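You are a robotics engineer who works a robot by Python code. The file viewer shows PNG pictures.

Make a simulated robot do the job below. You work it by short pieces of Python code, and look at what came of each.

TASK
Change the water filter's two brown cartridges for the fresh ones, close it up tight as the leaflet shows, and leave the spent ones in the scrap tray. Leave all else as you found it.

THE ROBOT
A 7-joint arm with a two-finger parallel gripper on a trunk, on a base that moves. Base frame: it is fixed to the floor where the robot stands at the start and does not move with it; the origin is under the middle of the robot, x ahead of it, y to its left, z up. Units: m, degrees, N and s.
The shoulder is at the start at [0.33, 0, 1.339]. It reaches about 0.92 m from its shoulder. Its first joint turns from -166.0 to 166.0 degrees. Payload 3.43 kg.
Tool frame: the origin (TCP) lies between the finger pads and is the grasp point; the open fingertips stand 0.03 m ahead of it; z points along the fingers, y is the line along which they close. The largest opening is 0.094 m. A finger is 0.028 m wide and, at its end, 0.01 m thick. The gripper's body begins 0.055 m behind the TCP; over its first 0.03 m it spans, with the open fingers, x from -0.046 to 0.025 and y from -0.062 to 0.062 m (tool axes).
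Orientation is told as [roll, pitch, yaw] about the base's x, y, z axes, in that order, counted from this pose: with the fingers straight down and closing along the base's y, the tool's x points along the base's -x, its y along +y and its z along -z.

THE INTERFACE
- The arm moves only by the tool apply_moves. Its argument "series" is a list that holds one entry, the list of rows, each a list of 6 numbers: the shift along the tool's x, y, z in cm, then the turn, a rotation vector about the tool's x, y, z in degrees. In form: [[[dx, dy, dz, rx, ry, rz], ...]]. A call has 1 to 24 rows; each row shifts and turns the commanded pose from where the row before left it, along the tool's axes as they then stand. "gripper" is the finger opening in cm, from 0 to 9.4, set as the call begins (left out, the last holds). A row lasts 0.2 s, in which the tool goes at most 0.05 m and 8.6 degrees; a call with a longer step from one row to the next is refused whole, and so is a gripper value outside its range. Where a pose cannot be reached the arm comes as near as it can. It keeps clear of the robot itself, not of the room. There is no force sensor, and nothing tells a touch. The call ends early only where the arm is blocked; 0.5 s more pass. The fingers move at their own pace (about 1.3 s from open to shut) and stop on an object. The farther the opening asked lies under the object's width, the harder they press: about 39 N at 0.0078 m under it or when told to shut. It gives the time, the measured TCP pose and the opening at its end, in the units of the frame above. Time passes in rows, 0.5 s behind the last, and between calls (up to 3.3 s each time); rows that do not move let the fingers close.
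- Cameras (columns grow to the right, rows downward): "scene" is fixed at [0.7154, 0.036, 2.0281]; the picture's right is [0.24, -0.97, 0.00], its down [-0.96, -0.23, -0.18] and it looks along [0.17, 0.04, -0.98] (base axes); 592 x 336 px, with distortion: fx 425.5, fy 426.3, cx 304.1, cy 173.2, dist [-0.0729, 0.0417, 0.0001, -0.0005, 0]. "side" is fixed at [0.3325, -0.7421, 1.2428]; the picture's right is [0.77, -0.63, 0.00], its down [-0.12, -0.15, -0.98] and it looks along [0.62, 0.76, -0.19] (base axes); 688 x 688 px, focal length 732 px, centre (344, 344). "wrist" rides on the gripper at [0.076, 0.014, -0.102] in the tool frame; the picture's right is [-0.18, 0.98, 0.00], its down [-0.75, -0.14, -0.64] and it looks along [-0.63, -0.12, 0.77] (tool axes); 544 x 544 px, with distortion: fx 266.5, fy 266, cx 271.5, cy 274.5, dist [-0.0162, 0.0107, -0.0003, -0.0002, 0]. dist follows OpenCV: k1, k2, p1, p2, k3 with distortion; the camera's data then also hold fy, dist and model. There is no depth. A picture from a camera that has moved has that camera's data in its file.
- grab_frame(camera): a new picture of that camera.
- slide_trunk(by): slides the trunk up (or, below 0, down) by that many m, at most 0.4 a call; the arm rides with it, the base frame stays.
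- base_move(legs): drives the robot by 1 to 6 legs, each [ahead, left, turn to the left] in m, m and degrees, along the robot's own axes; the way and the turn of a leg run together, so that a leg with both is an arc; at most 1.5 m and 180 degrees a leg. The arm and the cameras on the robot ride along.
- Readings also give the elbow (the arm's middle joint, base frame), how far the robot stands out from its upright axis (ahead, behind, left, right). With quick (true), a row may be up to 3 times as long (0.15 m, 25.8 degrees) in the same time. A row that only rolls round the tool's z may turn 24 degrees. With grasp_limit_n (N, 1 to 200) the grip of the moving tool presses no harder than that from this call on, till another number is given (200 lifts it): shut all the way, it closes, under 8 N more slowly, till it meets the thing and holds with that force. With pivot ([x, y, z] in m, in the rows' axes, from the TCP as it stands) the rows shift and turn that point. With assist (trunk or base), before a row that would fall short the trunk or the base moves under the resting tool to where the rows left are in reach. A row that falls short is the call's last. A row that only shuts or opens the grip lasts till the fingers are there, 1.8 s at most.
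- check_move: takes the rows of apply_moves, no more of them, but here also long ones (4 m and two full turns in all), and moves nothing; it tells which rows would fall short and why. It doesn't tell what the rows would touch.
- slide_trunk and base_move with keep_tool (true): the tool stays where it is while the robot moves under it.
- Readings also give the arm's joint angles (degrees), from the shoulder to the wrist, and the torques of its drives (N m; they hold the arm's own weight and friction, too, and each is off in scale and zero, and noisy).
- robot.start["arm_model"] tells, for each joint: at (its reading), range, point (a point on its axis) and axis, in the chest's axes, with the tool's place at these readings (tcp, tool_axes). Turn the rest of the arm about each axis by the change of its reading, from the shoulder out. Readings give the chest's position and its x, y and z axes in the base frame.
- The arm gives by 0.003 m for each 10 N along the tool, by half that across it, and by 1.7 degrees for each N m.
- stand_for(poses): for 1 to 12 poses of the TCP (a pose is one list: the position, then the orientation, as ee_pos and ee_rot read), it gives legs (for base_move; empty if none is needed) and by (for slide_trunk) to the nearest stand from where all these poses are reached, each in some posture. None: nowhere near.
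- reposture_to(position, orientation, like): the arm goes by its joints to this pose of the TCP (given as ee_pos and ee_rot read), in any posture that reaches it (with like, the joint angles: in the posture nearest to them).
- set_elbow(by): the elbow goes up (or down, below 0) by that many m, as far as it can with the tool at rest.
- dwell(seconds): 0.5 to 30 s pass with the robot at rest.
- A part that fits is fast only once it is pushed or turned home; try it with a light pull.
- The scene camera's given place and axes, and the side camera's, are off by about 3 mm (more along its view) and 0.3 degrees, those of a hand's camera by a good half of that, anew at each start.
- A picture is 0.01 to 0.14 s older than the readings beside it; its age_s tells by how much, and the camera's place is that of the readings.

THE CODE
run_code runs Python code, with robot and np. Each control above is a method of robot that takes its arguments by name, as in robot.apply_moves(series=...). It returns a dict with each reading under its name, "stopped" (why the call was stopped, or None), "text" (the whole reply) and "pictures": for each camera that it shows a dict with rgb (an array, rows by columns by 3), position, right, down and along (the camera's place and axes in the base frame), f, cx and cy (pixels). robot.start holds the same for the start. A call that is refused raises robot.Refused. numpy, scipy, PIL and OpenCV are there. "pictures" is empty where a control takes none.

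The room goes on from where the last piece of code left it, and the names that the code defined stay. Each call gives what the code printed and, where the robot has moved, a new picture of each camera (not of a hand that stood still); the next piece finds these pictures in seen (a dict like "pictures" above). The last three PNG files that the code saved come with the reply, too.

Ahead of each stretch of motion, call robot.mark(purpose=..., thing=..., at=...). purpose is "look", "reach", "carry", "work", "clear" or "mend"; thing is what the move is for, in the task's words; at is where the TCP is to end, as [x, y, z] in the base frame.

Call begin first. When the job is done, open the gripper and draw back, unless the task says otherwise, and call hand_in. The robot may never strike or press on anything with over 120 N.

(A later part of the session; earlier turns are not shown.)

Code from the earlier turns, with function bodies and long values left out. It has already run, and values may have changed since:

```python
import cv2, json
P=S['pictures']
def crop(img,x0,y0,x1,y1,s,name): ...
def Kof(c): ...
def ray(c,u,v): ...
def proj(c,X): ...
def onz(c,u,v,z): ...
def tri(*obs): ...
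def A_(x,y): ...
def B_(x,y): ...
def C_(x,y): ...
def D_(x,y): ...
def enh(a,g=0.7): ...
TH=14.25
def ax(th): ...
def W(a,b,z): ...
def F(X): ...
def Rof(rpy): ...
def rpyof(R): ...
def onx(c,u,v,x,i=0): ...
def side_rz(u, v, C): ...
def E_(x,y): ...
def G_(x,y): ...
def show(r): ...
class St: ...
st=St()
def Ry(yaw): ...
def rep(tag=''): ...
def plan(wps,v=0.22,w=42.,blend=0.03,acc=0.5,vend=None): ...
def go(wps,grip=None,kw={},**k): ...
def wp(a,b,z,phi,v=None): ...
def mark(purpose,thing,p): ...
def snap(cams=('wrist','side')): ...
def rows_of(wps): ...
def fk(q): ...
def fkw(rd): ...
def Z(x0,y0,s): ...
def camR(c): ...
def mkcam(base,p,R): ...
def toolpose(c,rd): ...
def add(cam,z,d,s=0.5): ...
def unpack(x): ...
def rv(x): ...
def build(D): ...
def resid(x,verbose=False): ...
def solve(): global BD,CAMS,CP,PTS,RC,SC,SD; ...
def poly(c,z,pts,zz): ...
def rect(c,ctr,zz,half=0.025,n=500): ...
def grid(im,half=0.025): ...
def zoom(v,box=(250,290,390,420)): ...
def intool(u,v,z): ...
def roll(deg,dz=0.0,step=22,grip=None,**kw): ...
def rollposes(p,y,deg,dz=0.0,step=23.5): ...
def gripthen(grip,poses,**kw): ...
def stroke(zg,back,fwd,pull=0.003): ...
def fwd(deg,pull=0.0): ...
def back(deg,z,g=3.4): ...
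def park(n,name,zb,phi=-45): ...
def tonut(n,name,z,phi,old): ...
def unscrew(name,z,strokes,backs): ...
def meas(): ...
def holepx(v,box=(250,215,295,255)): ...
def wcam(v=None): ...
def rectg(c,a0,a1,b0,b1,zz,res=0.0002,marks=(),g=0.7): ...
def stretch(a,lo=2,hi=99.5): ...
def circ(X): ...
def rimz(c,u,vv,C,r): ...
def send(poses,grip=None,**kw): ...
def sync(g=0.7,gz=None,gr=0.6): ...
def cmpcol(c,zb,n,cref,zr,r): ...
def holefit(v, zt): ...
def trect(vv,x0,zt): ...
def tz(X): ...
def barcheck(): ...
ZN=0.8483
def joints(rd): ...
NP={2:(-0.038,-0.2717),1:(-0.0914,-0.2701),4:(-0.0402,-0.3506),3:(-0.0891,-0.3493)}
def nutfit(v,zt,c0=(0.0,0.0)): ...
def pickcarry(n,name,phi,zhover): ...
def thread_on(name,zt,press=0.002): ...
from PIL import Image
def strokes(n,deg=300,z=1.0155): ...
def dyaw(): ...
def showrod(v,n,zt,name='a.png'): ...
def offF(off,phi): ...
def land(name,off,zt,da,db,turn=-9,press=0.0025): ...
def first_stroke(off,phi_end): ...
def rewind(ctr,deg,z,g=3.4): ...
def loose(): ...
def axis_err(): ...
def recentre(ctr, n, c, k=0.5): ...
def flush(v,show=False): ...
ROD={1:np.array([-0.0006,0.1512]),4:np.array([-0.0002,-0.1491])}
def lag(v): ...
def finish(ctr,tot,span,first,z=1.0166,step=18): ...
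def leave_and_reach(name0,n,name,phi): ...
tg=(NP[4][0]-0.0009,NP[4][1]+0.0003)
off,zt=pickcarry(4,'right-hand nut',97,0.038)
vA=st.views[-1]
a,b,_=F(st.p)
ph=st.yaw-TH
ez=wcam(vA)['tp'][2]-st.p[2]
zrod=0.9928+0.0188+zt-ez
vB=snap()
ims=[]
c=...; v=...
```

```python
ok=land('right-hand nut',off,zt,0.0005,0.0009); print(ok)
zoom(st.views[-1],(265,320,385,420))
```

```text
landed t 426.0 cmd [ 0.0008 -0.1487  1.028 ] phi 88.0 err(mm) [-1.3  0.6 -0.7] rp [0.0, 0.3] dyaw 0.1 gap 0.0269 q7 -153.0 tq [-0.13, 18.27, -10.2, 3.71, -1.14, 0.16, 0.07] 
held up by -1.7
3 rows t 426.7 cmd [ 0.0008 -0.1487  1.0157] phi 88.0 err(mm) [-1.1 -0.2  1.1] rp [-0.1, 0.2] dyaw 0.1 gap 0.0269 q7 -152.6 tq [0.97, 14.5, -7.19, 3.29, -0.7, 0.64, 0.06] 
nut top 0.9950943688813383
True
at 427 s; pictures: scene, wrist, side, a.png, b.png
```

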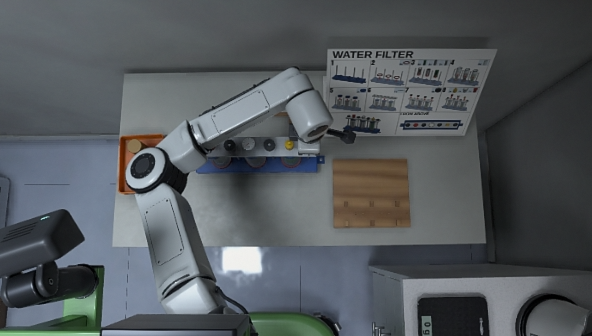

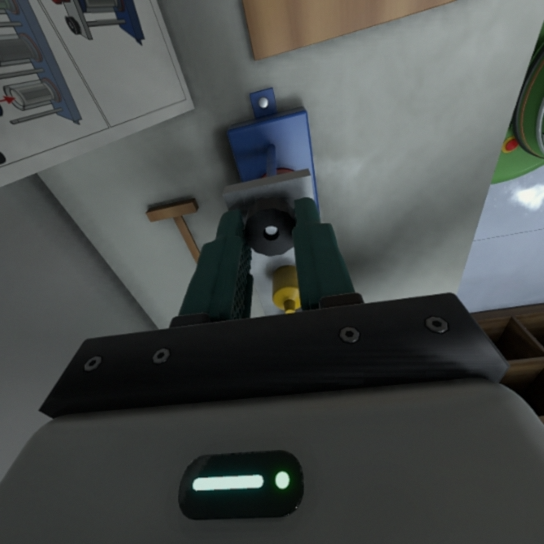

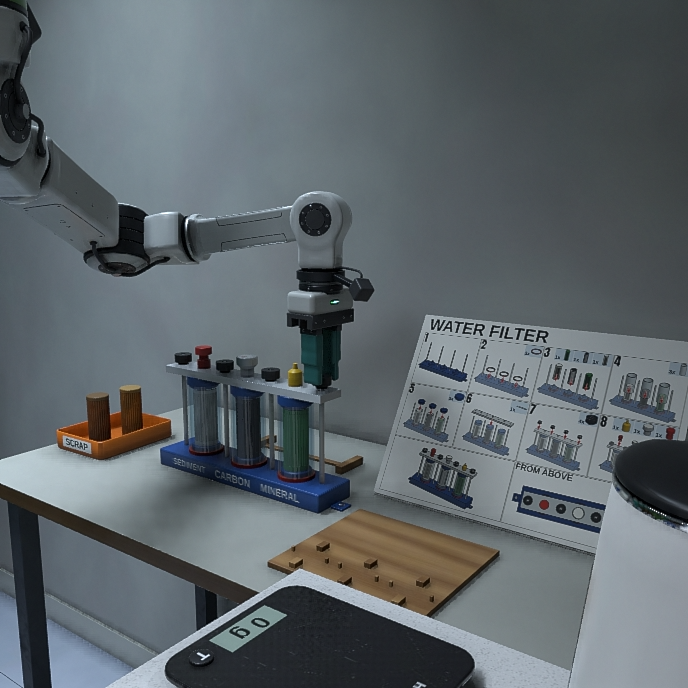

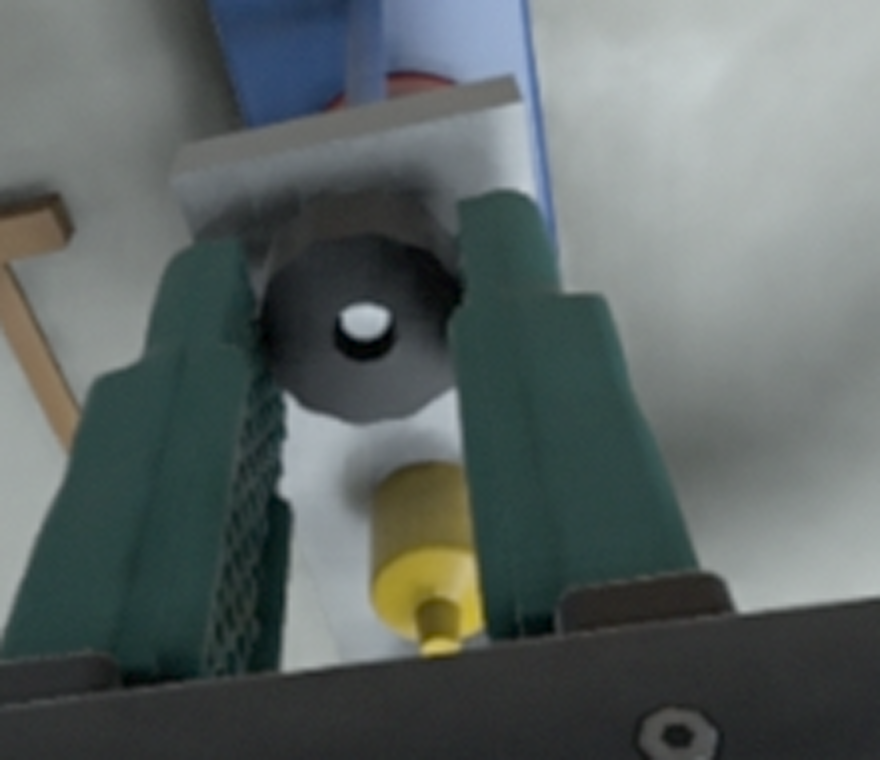

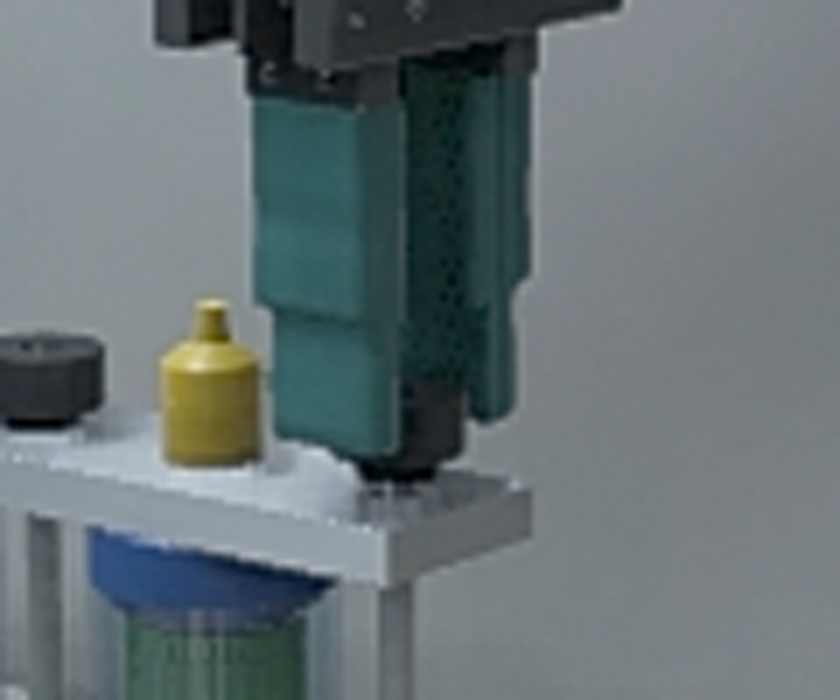

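```python
z0=wcam()['tp'][2]
ctr=first_stroke(off,-225); c=axis_err(); print('sank',z0-c['tp'][2], st.last['joint angles'])
tot=313
if not st.last['stopped'] and loose():
    zc=1.016
    for deg in (330,330):
        rewind(ctr,deg,zc); c=axis_err(); f=F(c['tp'])
        if st.last['stopped'] or np.abs(f[:2]-ROD[4]).max()>0.0025: print('off axis'); break
        ctr=ctr-0.4*(f[:2]-ROD[4]); zc+=0.6*(1.0155-f[2])
        fwd(-deg); tot+=deg; rep(str(tot)); c=axis_err(); print(st.last['joint angles'])
        if not loose(): break
zoom(st.views[-1],(265,320,385,420))
```

```text
stroke 1 t 430.1 cmd [ 0.0017 -0.1488  1.0146] phi -225.0 err(mm) [-2.  -0.3  2.3] rp [0.0, -0.3] dyaw 0.4 gap 0.0269 q7 154.3 tq [-0.85, 17.84, -8.91, 1.26, -0.09, 0.88, 0.01] 
    tp [-0.0006 -0.1485  1.0169] cmd [ 0.0017 -0.1488  1.0146]
sank 0.0005739907200814631 [-30.7, 86.5, 105.3, 100.0, -83.9, -75.8, 154.3]
back t 434.3 cmd [ 0.0014 -0.1477  1.016 ] phi 105.0 err(mm) [-1.8  0.4 -1.1] rp [-0.1, 0.4] dyaw 0.2 gap 0.0339 q7 -169.0 tq [-0.93, 16.88, -9.97, 4.5, -1.04, 0.17, 0.07] 
    tp [-0.0002 -0.1475  1.0157] cmd [ 0.0014 -0.1477  1.016 ]
643 t 438.6 cmd [ 0.0014 -0.1477  1.0149] phi -225.0 err(mm) [-2.8  0.2 -1. ] rp [0.1, -0.2] dyaw -0.0 gap 0.0271 q7 154.5 tq [-1.49, 19.81, -11.63, 0.83, -0.37, 0.44, 0.05] 
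    tp [-0.0011 -0.1483  1.0139] cmd [ 0.0014 -0.1477  1.0149]
[-30.7, 86.5, 105.7, 100.0, -83.7, -75.3, 154.5]
back t 442.8 cmd [ 0.0014 -0.1483  1.0159] phi 105.0 err(mm) [-1.5 -0.1 -0.9] rp [0.0, 0.0] dyaw 0.2 gap 0.0342 q7 -169.2 tq [-0.3, 17.69, -9.75, 4.01, -0.98, 0.13, 0.07] 
    tp [ 0.0008 -0.1484  1.0154] cmd [ 0.0014 -0.1483  1.0159]
973 t 447.1 cmd [ 0.0014 -0.1483  1.0147] phi -225.0 err(mm) [-1.9 -0.4 -0.2] rp [-0.1, -0.2] dyaw 0.1 gap 0.0274 q7 154.4 tq [-0.87, 19.0, -10.27, 1.25, -0.71, 0.19, 0.14] 
    tp [-0.0002 -0.1495  1.0149] cmd [ 0.0014 -0.1483  1.0147]
[-30.6, 86.4, 105.5, 99.9, -83.6, -75.4, 154.4]
at 447 s; pictures: scene, wrist, side, a.png, b.png
```

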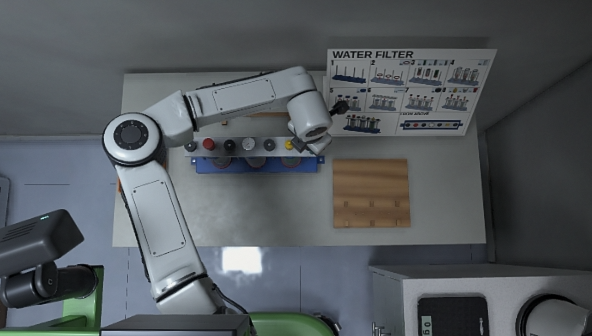

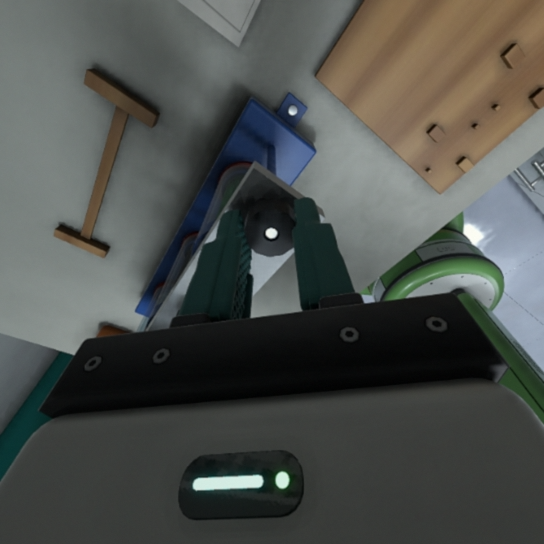

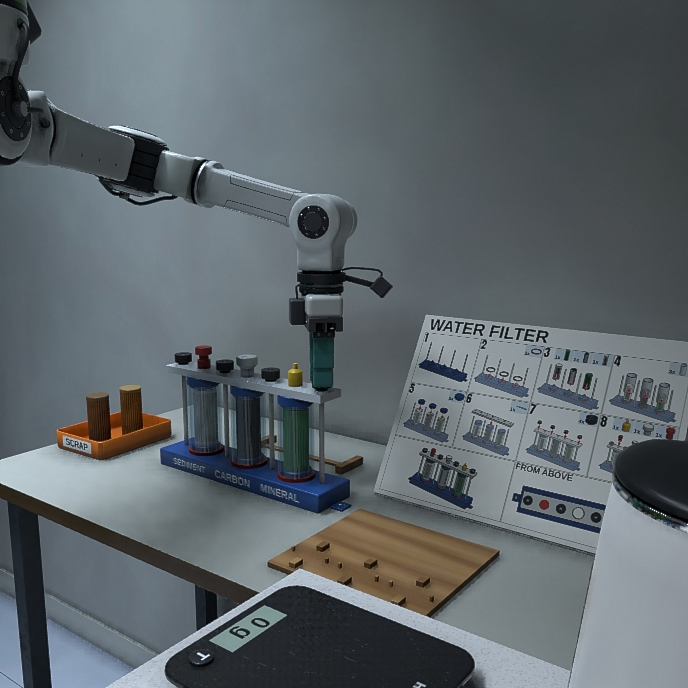

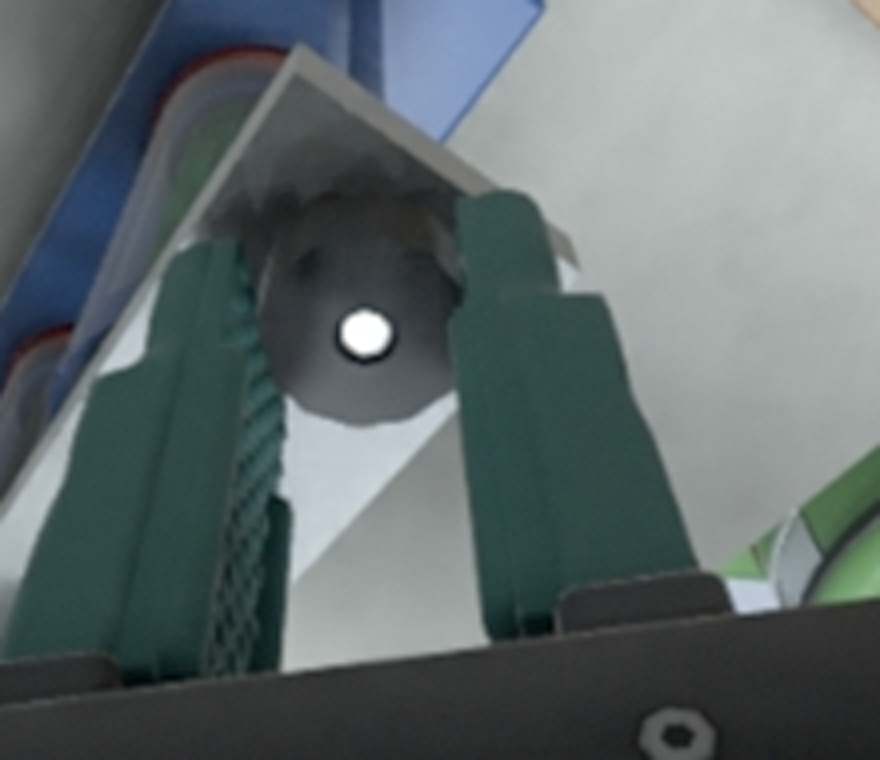

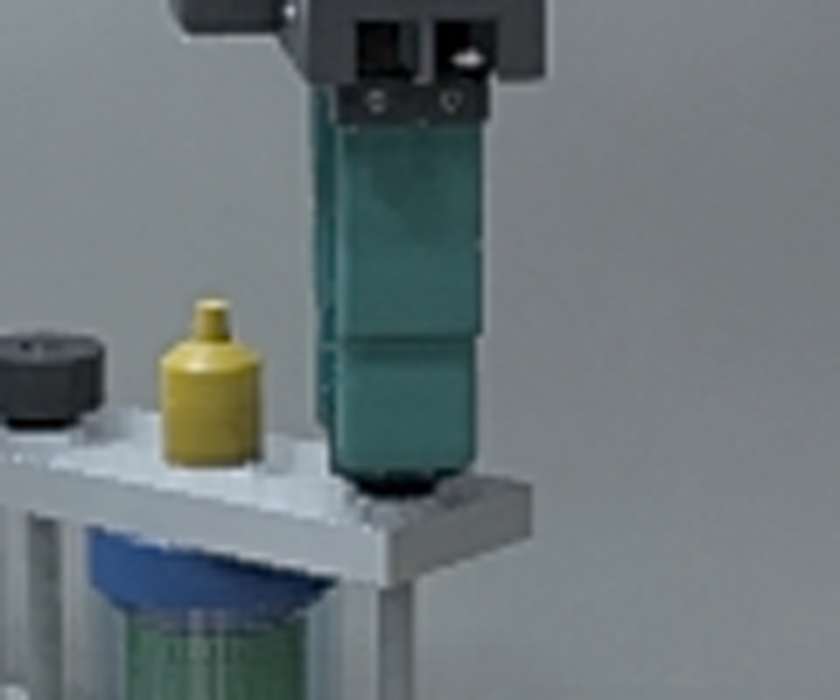

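```python
print(finish(ctr,tot,330,205,z=1.0158))
zoom(st.views[-1],(265,320,385,420)); print(F(st.last['elbow']),st.last['joint angles'])
```

```text
back t 451.3 cmd [ 0.001  -0.1486  1.0158] phi 105.0 err(mm) [-2.6 -0.5 -0.8] rp [0.1, 0.3] dyaw 0.3 gap 0.0345 q7 -169.8 tq [-0.45, 17.3, -9.82, 3.59, -0.96, 0.15, 0.08] 
    tp [-0.0012 -0.1485  1.0146] cmd [ 0.001  -0.1486  1.0158]
1178 t 454.6 cmd [ 0.001  -0.1486  1.0151] phi -100.0 err(mm) [-1.  -1.1  0.7] rp [0.1, -0.3] dyaw 0.4 gap 0.0273 q7 30.2 tq [-0.63, 18.49, -10.04, 2.75, -0.67, 0.28, 0.43] 
     lag (16.7, 0.26)
1196 t 455.3 cmd [ 0.001  -0.1486  1.015 ] phi -118.0 err(mm) [-1.1 -1.1  0.7] rp [0.1, -0.4] dyaw 0.6 gap 0.0273 q7 47.6 tq [0.44, 19.2, -10.22, 1.78, -0.86, -0.08, 0.54] 
     lag (10.4, 0.25)
1214 t 456.1 cmd [ 0.001  -0.1486  1.015 ] phi -136.0 err(mm) [-1.1 -1.   0.7] rp [0.3, -0.2] dyaw 0.8 gap 0.0273 q7 65.0 tq [-0.5, 18.61, -10.69, 2.55, -0.61, 0.33, 0.52] 
     lag (14.4, 0.26)
1232 t 456.8 cmd [ 0.001  -0.1486  1.0149] phi -154.0 err(mm) [-1.3 -1.1  0.7] rp [0.1, -0.1] dyaw 0.9 gap 0.0272 q7 82.9 tq [1.25, 18.19, -9.75, 2.85, -1.13, 0.48, 0.61] 
     lag (11.7, 0.19)
1250 t 457.5 cmd [ 0.001  -0.1486  1.0148] phi -172.0 err(mm) [-1.3 -1.1  0.7] rp [0.1, 0.2] dyaw 0.9 gap 0.0275 q7 100.6 tq [1.02, 17.55, -10.7, 2.25, -0.69, 0.58, 0.53] 
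     lag (7.1, 0.25)
1268 t 458.3 cmd [ 0.001  -0.1486  1.0148] phi -190.0 err(mm) [-2.8 -0.8 -0.3] rp [0.0, 0.0] dyaw 0.2 gap 0.0274 q7 119.2 tq [-0.75, 18.25, -9.96, 2.06, -1.04, 0.43, 0.16] 
     lag (20.2, 0.22)
1286 t 459.1 cmd [ 0.001  -0.1486  1.0147] phi -208.0 err(mm) [-2.3 -0.8 -0.1] rp [0.2, 0.0] dyaw 0.5 gap 0.0276 q7 137.2 tq [0.27, 19.2, -11.01, 2.07, -1.06, 0.37, 0.54] 
     lag (4.7, 0.26)
1303 t 459.8 cmd [ 0.001  -0.1486  1.0147] phi -225.0 err(mm) [-2.7 -0.4  0. ] rp [-0.1, 0.3] dyaw 0.4 gap 0.0273 q7 154.0 tq [-0.33, 18.92, -11.58, 1.63, -1.0, 0.29, 0.3] 
     lag (18.5, 0.25)
(False, 1303)
[-0.0807  0.1616  1.3078] [-30.9, 85.9, 105.5, 100.2, -82.8, -75.4, 154.0]
at 460 s; pictures: scene, wrist, side, a.png, b.png
```

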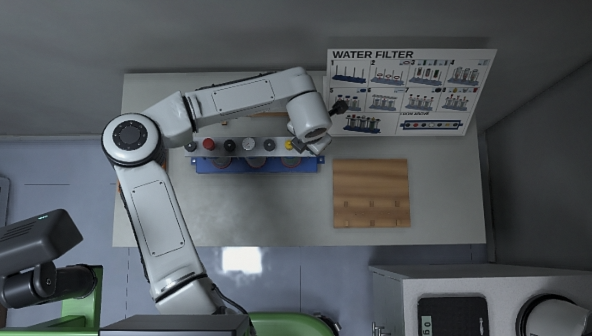

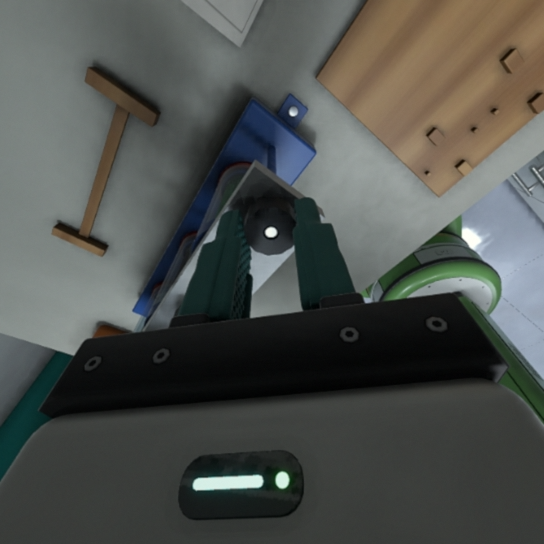

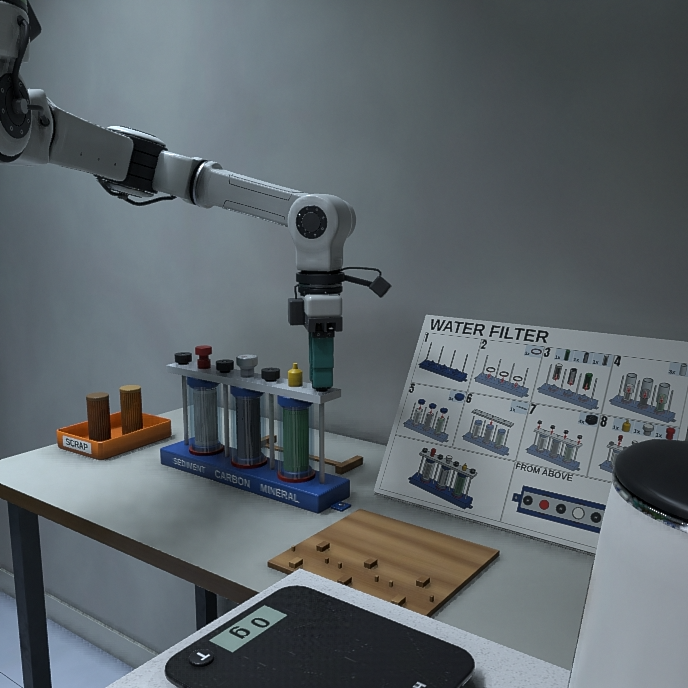

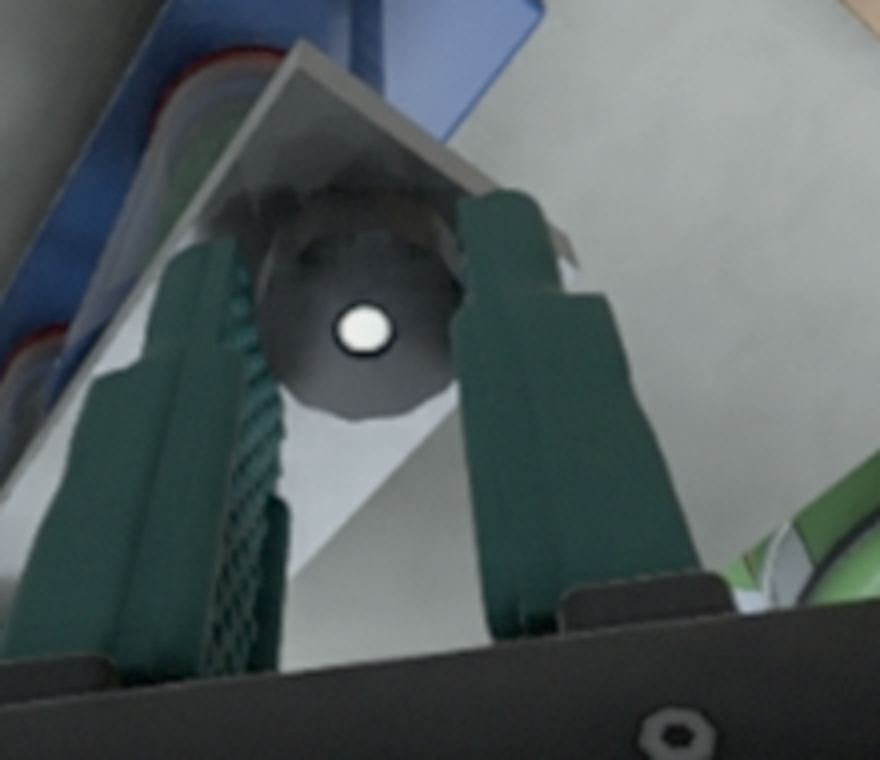

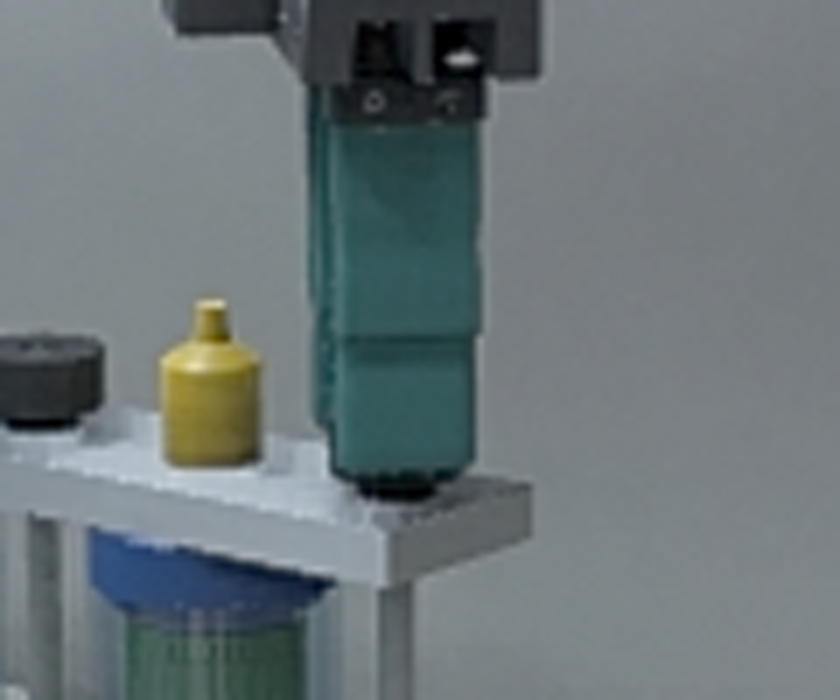

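```python
def sidestack(n=6):
    return np.mean([robot.grab_frame(camera='side')['pictures']['side']['rgb'].astype(np.float32) for _ in range(n)],0)
def edge_y(im,x0,x1,y0,y1,ch=None):
    g=im[y0:y1,x0:x1].astype(np.float64); g=g.mean(2) if ch is None else g[...,ch]
    top=g[:2].mean(0); bot=g[-1:].mean(0)
    f=((g-bot)/(top-bot)).sum(0); return y0+f.mean()
s0=P['side']['rgb']; s1=sidestack()
earlier={i:st.views[i]['side']['rgb'] for i in (0,1,72,88,104)}
def row(im): return np.round([edge_y(im,178,188,347,356),edge_y(im,198,208,341,351,1),edge_y(im,219,229,354,363),edge_y(im,265,275,363,371),edge_y(im,293,297,358,366,2)],2)
print('          nut1  red  nut2  nut3  yellow')
print('start',row(s0))
for i,im in earlier.items(): print(i,st.views[i]['read']['clock'],row(im))
print('now',row(s1))
Image.fromarray(np.vstack([cv2.resize(enh(s.astype(float),0.7)[335:410,155:350],None,fx=7,fy=7,interpolation=cv2.INTER_CUBIC) for s in (s0,s1)])).save('b.png')
```

```text
nut1  red  nut2  nut3  yellow
start [353.07 347.44 359.12 367.09 363.72]
0 6.1 [353.01 346.76 359.29 367.31 363.64]
1 9.1 [353.04 346.81 359.33 367.13 363.76]
72 269.6 [349.69 346.8  361.7  370.71 363.25]
88 318.5 [354.09 347.4  359.01 370.01 363.67]
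104 368.4 [354.53 347.38 359.12 367.4  363.52]
now [352.97 346.83 359.48 367.27 363.97]
at 460 s; pictures: b.png
```

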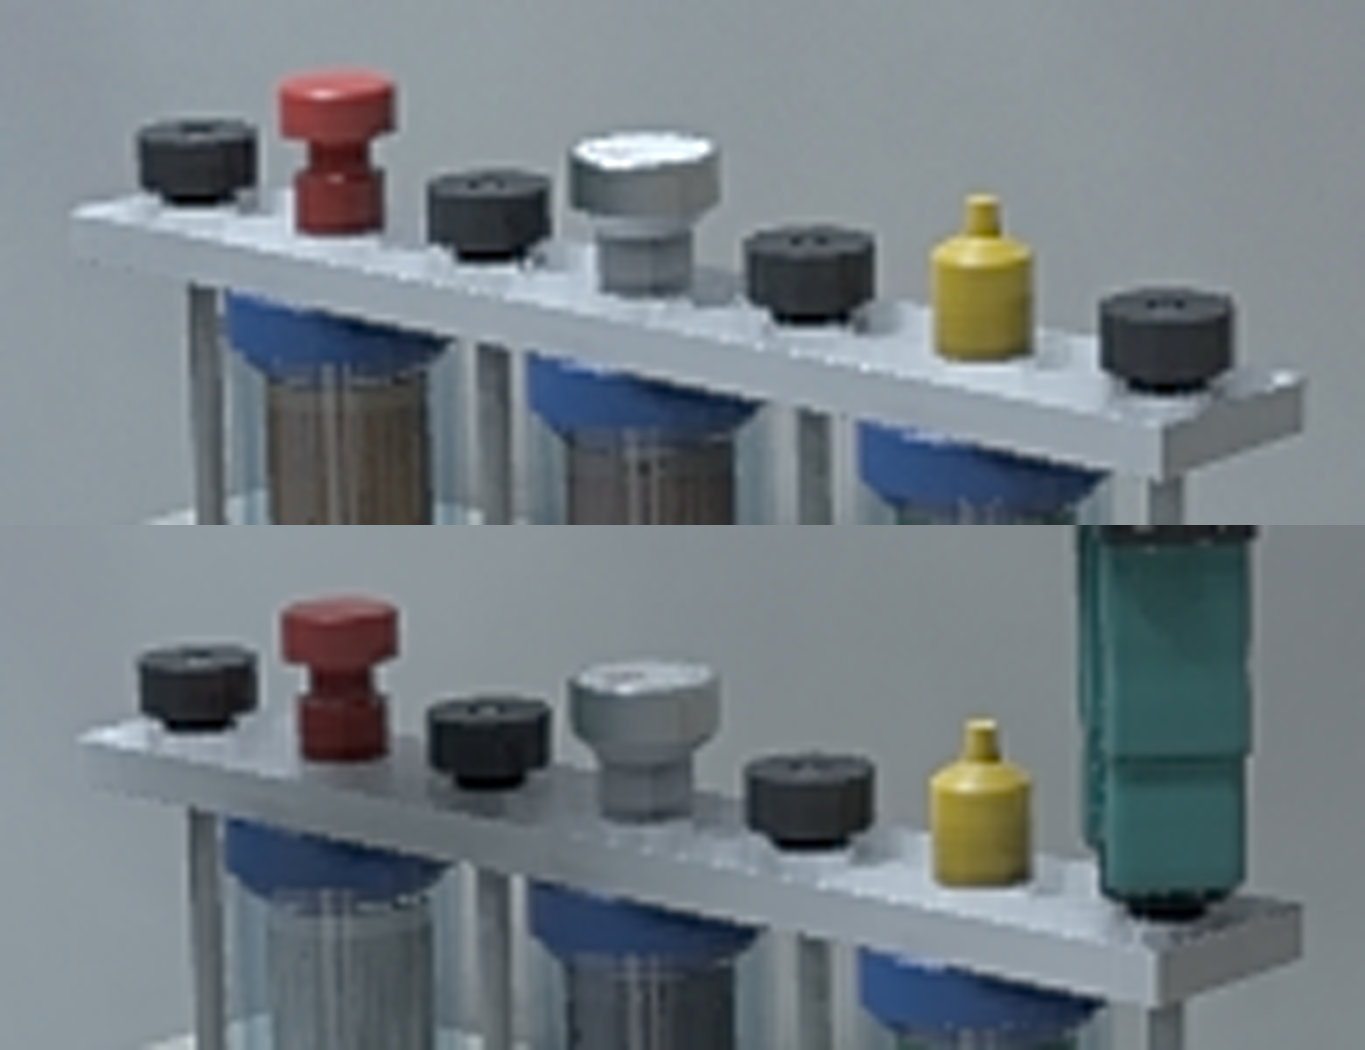

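```python
mark('clear','right-hand nut',W(*ROD[4],1.05))
back(-120,1.0158,3.5); rep('open'); sync(0.7); print(st.last['joint angles'])
def hop(name,tg,phi):
    a,b,_=F(st.p); ph=st.yaw-TH
    mark('reach',name,W(*tg,1.0155))
    go([wp(a,b,1.056,ph+0.15*(phi-ph)),wp(*tg,1.056,phi-0.1*(phi-ph)),wp(*tg,1.0155,phi,0.08)],blend=[0.012,0.012])
    c=axis_err(); print(st.last['joint angles'],lag(st.views[-1]))
hop('third nut',(-0.0003,-0.0488),-71.3)
zoom(st.views[-1],(215,300,335,400))
```

```text
open t 462.0 cmd [ 0.001  -0.1486  1.0158] phi -105.0 err(mm) [-1.5 -1.  -0.3] rp [0.2, 0.0] dyaw 0.2 gap 0.0354 q7 35.0 tq [-0.88, 18.26, -10.55, 2.39, -1.01, 0.06, 0.05] 
sync [-1.  -0.8 -0.3] [-0.05 -0.17  0.25]
[-32.1, 80.4, 100.7, 100.0, -78.4, -81.3, 35.0]
8 rows t 464.0 cmd [-0.0003 -0.0488  1.0155] phi -71.3 err(mm) [-1.7 -2.   0.2] rp [0.0, -0.3] dyaw -0.2 gap 0.0354 q7 12.0 tq [-0.35, 17.49, -9.92, 2.31, -0.92, 0.26, 0.16] 
    tp [-0.0016 -0.0502  1.0157] cmd [-0.0003 -0.0488  1.0155]
[-47.5, 79.9, 100.1, 105.3, -77.7, -82.8, 12.0] (10.6, 0.24)
at 464 s; pictures: scene, wrist, side, a.png, b.png
```

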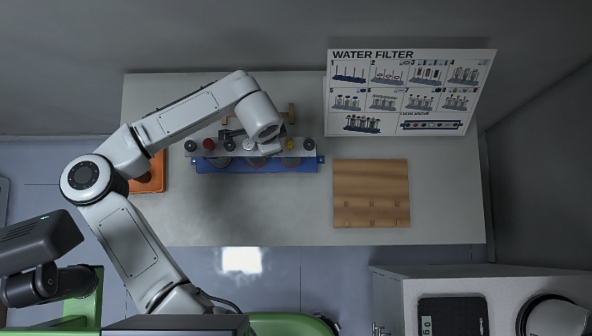

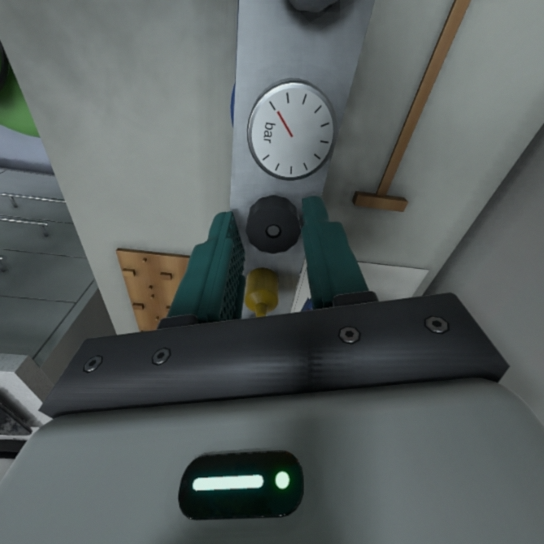

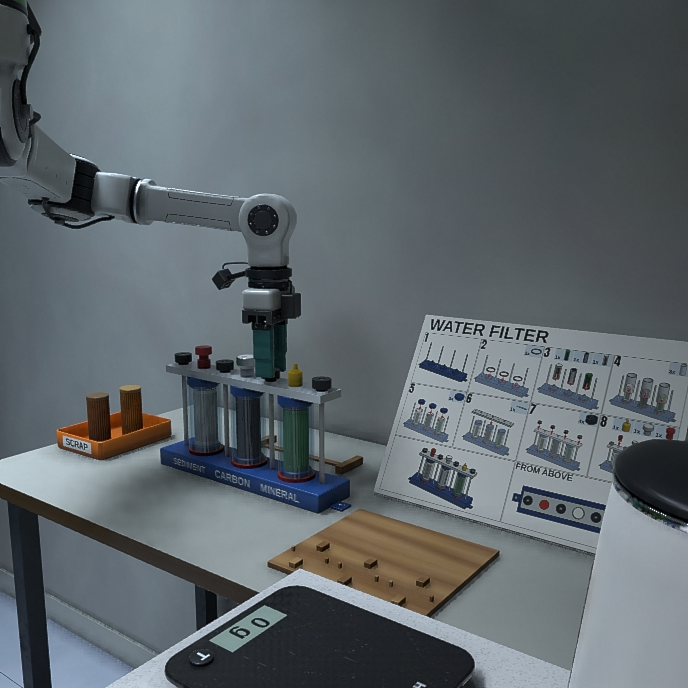

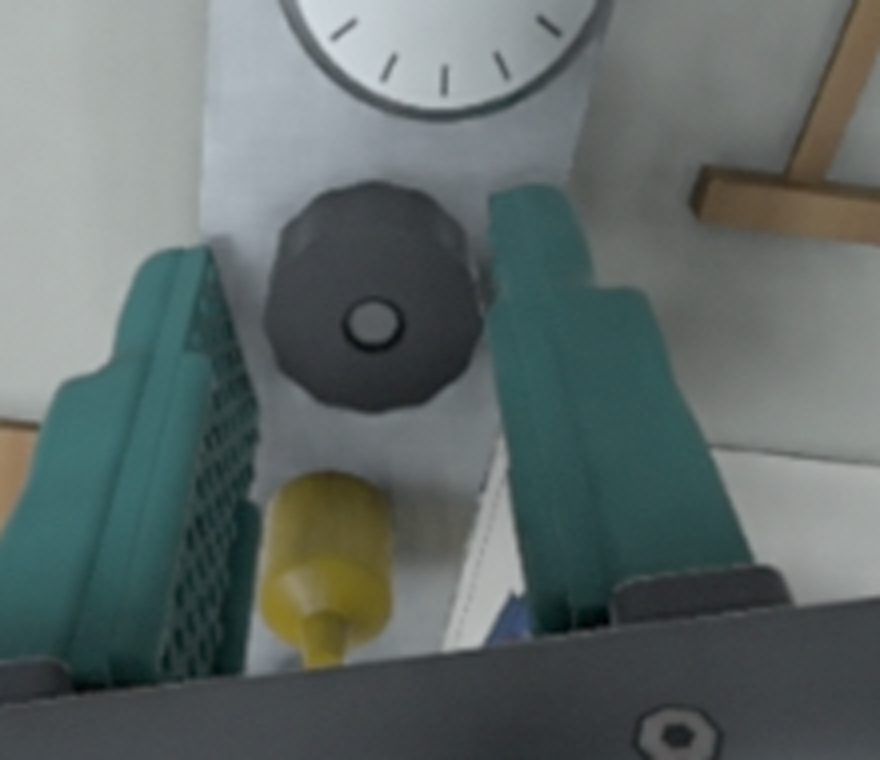

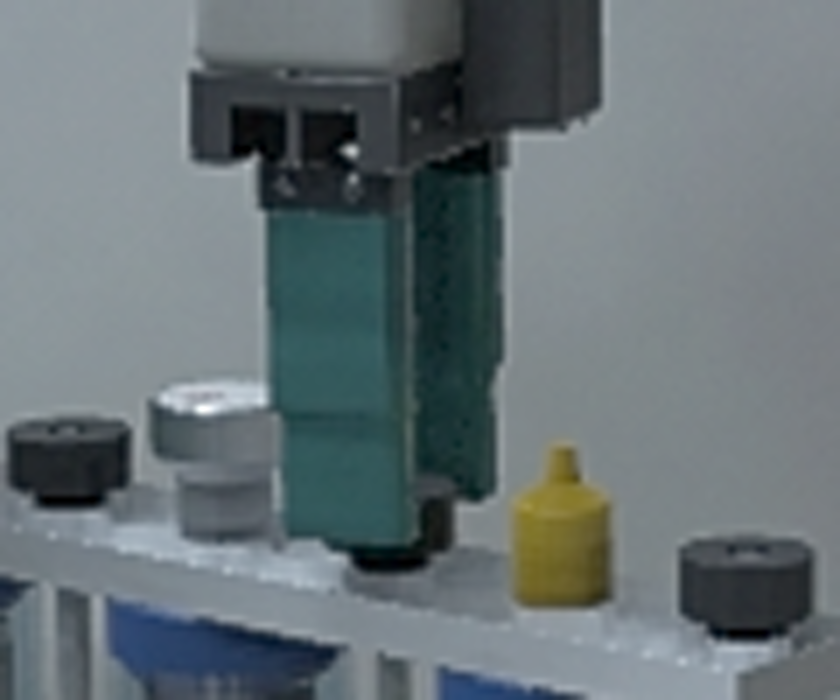

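```python
def snug(da,db,dph,first,maxdeg,step=16):
    a,b,z=F(st.p); p=W(a+da,b+db,z); y=st.yaw+dph
    send([(p,y)]*4+rollposes(p,y,-first,-0.00125*first/360),grip=0); done=first
    while True:
        rep(str(done)); v=snap(); L=lag(v); print('     lag',L)
        slipped=L[1]>0.17 and (L[0]<8.5 or L[0]>19) and st.last['finger_gap']>0.0273
        if slipped or done>=maxdeg or st.last['stopped']: return done
        roll(-step,-0.00125*step/360); done+=step
print(snug(0.0012,0.0011,3.5,16,100))
zoom(st.views[-1],(215,300,335,400))
```

```text
16 t 465.7 cmd [ 0.0009 -0.0477  1.0154] phi -83.8 err(mm) [-0.5 -1.1 -0. ] rp [-0.3, -0.3] dyaw 0.6 gap 0.0277 q7 24.0 tq [-1.11, 19.38, -10.16, 0.68, -0.02, 0.16, 0.38] 
     lag (1.2, 0.24)
16
at 466 s; pictures: scene, wrist, side, a.png, b.png
```

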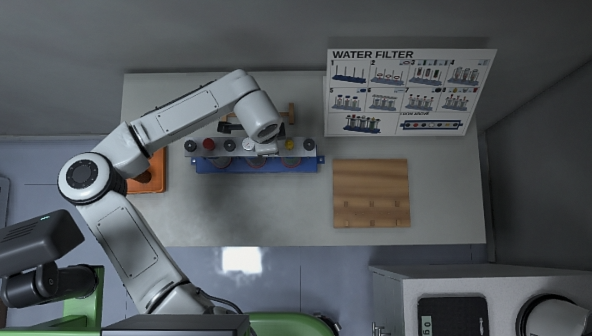

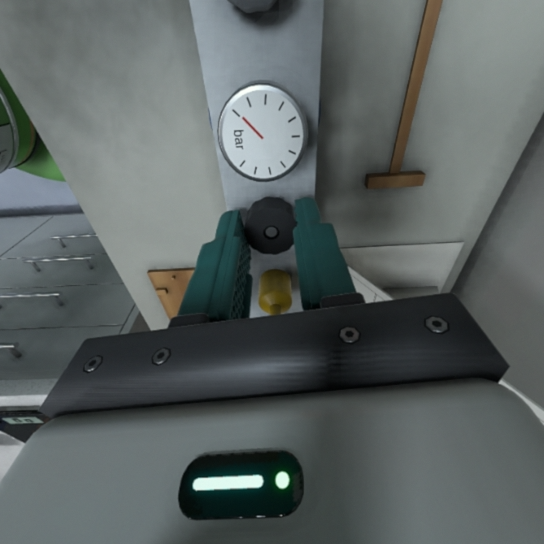

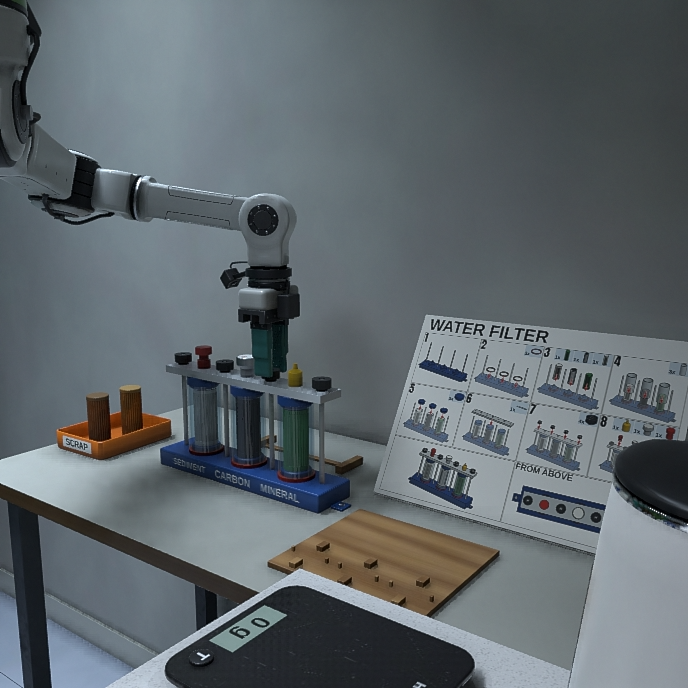

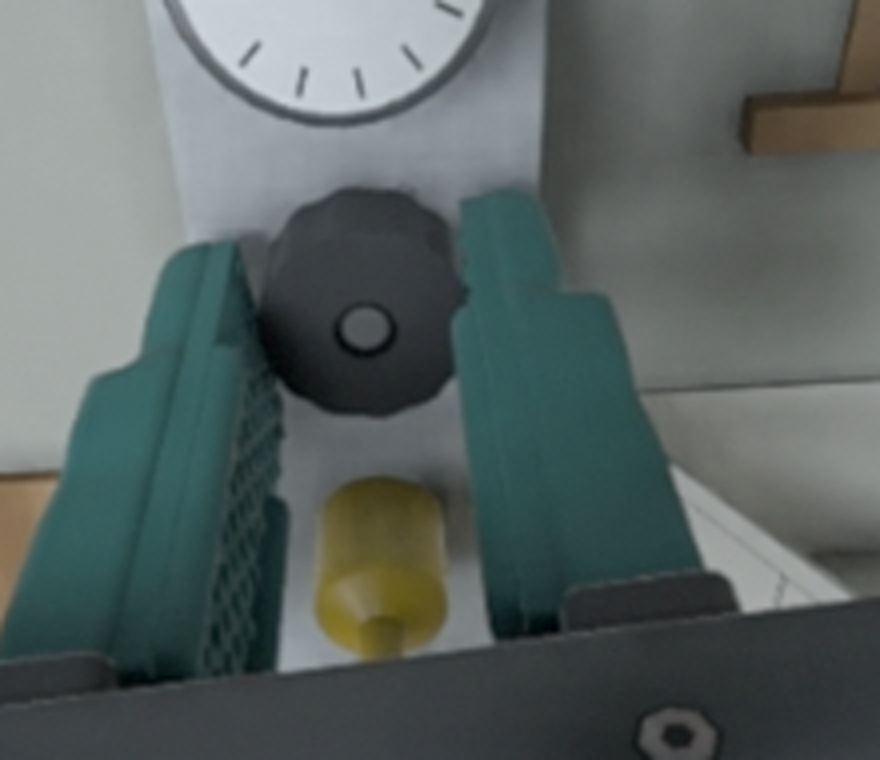

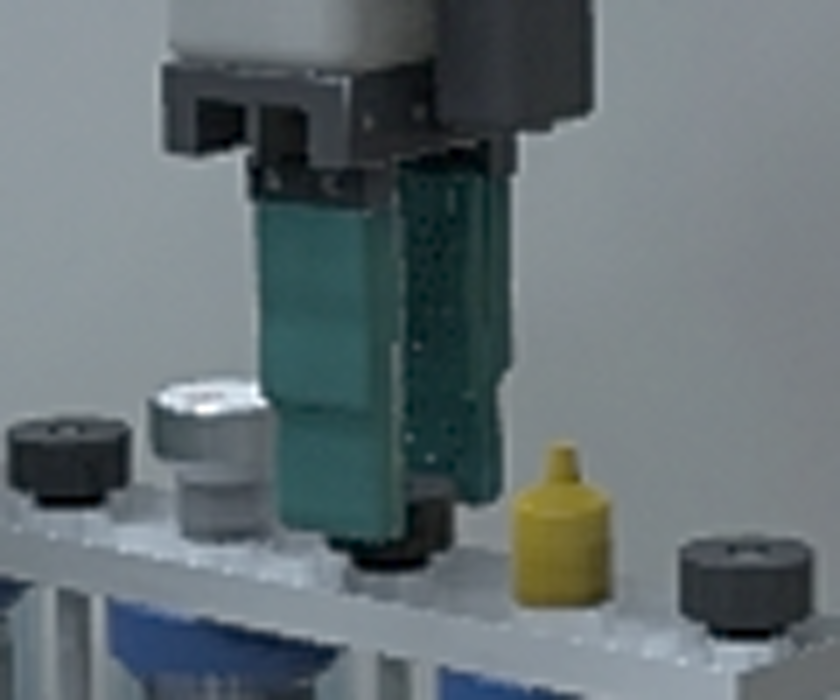

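```python
mark('clear','third nut',W(-0.0003,-0.0488,1.05))
send([(st.p.copy(),st.yaw)],grip=3.5); rep('open'); sync(0.7)
hop('second nut',(0.0002,0.0515),-58)
v=st.views[-1]; f=F(wcam(v)['tp']); L=lag(v); d=np.array([-0.0002,0.0507])-f[:2]; print(d,L)
if np.abs(d).max()<0.0028 and not st.last['stopped']:
    mark('work','second nut',W(-0.0002,0.0507,1.015))
    dph=float(np.clip(14.5-L[0],-5,5)) if L[1]>0.17 else 0
    print(snug(0.8*d[0],0.8*d[1],dph,16,130))
zoom(st.views[-1],(165,300,285,400))
```

```text
open t 466.4 cmd [ 0.0009 -0.0477  1.0154] phi -83.8 err(mm) [ 1.4 -0.  -0.3] rp [-0.1, 0.0] dyaw -0.1 gap 0.0349 q7 24.7 tq [-0.2, 18.32, -9.75, 2.98, -0.92, 0.16, 0.12] 
sync [ 1.1 -0.  -0.1] [-0.09  0.07  0.01]
7 rows t 468.2 cmd [0.0002 0.0515 1.0155] phi -58.0 err(mm) [-2.4 -0.1  0.2] rp [0.0, -0.2] dyaw -0.2 gap 0.0349 q7 13.0 tq [-0.85, 17.65, -10.05, 3.19, -0.96, 0.23, 0.0] 
    tp [-0.0021  0.0516  1.0157] cmd [0.0002 0.0515 1.0155]
[-62.0, 78.0, 98.4, 105.7, -76.2, -85.2, 13.0] (13.4, 0.24)
[ 0.0019 -0.0009] (13.4, 0.24)
16 t 469.8 cmd [0.0017 0.0508 1.0154] phi -72.9 err(mm) [-1.9 -1.1 -0.5] rp [-0.1, 0.0] dyaw 0.3 gap 0.0275 q7 27.4 tq [-1.5, 18.49, -10.78, 2.99, -0.8, 0.23, 0.46] 
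     lag (29.3, 0.21)
16
at 470 s; pictures: scene, wrist, side, a.png, b.png
```

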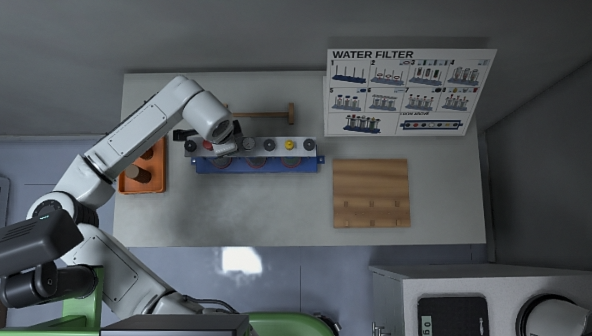

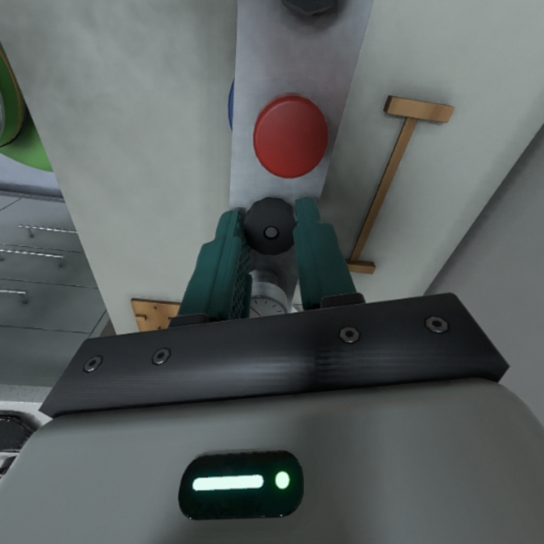

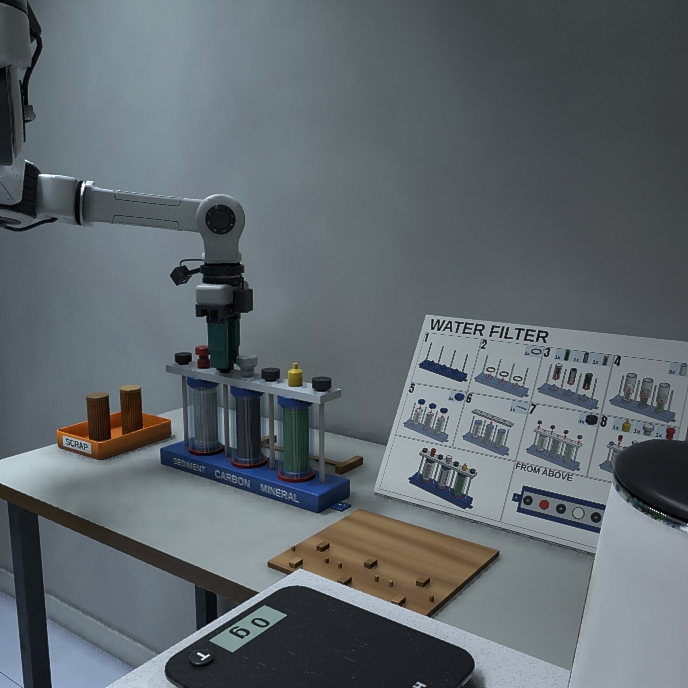

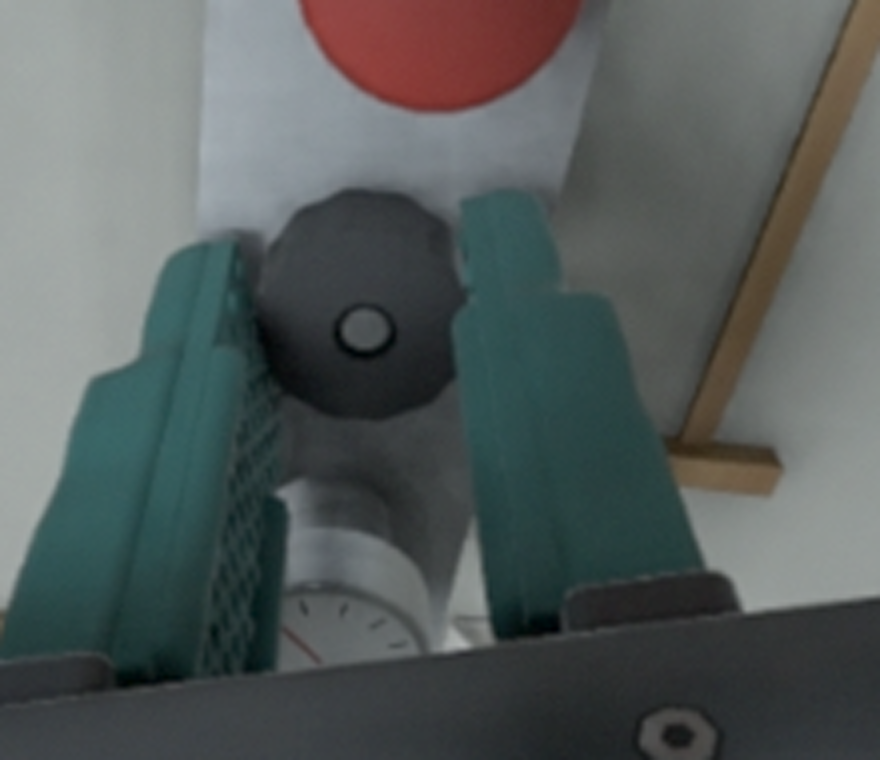

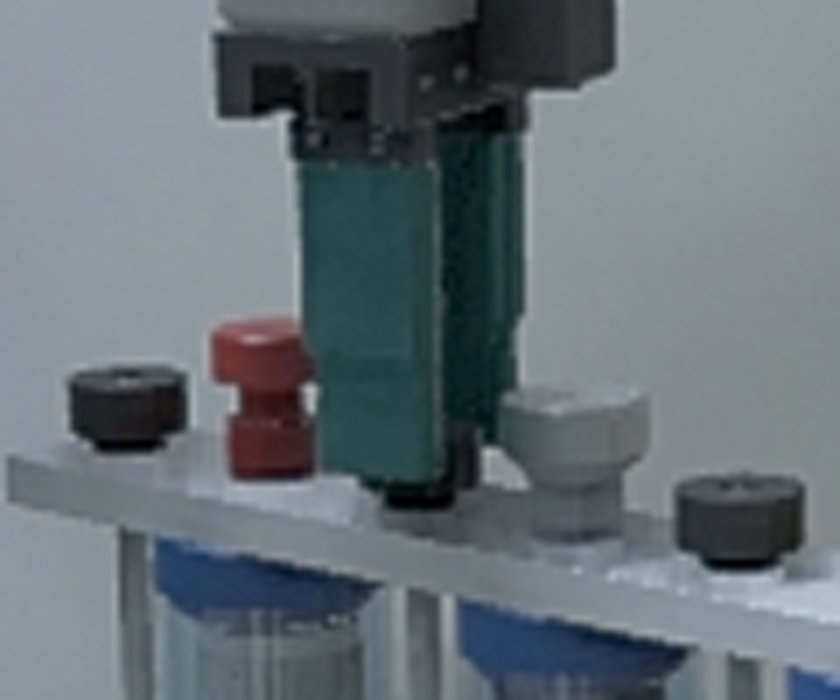

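```python
a,b,_=F(st.p); ph=st.yaw-TH
mark('clear','water filter',W(-0.10,0.05,1.12))
send([(st.p.copy(),st.yaw)],grip=3.6); rep('open'); sync(0.7)
a,b,_=F(st.p); ph=st.yaw-TH
ps=plan([wp(a,b,1.075,ph+4),wp(-0.10,0.05,1.12,ph+35)],blend=[0.02])
print(len(ps),robot.check_move(series=rows_of(ps))['text'])
send(ps,grip=4.2); rep('clear'); print(F(st.last['elbow']),st.last['joint angles'])
v=snap(('wrist','side','scene'))
s0=P['side']['rgb']; s1=sidestack(4)
Image.fromarray(np.hstack([cv2.resize(enh(s.astype(float),0.7)[330:525,150:365],None,fx=4,fy=4,interpolation=cv2.INTER_CUBIC) for s in (s0,s1)])).save('a.png')
Image.fromarray(np.vstack([cv2.resize(enh(s.astype(float),0.7)[300:620,40:688],None,fx=2,fy=2,interpolation=cv2.INTER_CUBIC) for s in (s0,s1)])).save('b.png')
Image.fromarray(cv2.resize(v['scene']['rgb'][30:260,100:510],None,fx=3,fy=3,interpolation=cv2.INTER_CUBIC)).save('c.png')
```

```text
open t 470.7 cmd [0.0017 0.0508 1.0154] phi -72.9 err(mm) [-1.1  0.5 -0. ] rp [-0.2, -0.3] dyaw -0.2 gap 0.0358 q7 28.0 tq [-0.78, 17.26, -9.99, 2.84, -1.03, 0.06, 0.16] 
sync [-0.8  0.6 -0.2] [-0.34  0.01 -0.12]
7 every row is in reach
clear t 472.5 cmd [-0.1   0.05  1.12] phi -38.0 err(mm) [-0.4 -1.3  0.7] rp [0.2, -0.4] dyaw -0.1 gap 0.042 q7 -18.4 tq [-0.43, 15.32, -8.97, 1.26, -1.04, 0.04, 0.08] 
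[-0.2585  0.3392  1.2902] [-70.9, 82.4, 86.9, 127.9, -85.5, -96.8, -18.4]
at 473 s; pictures: scene, wrist, side, a.png, b.png, c.png
```

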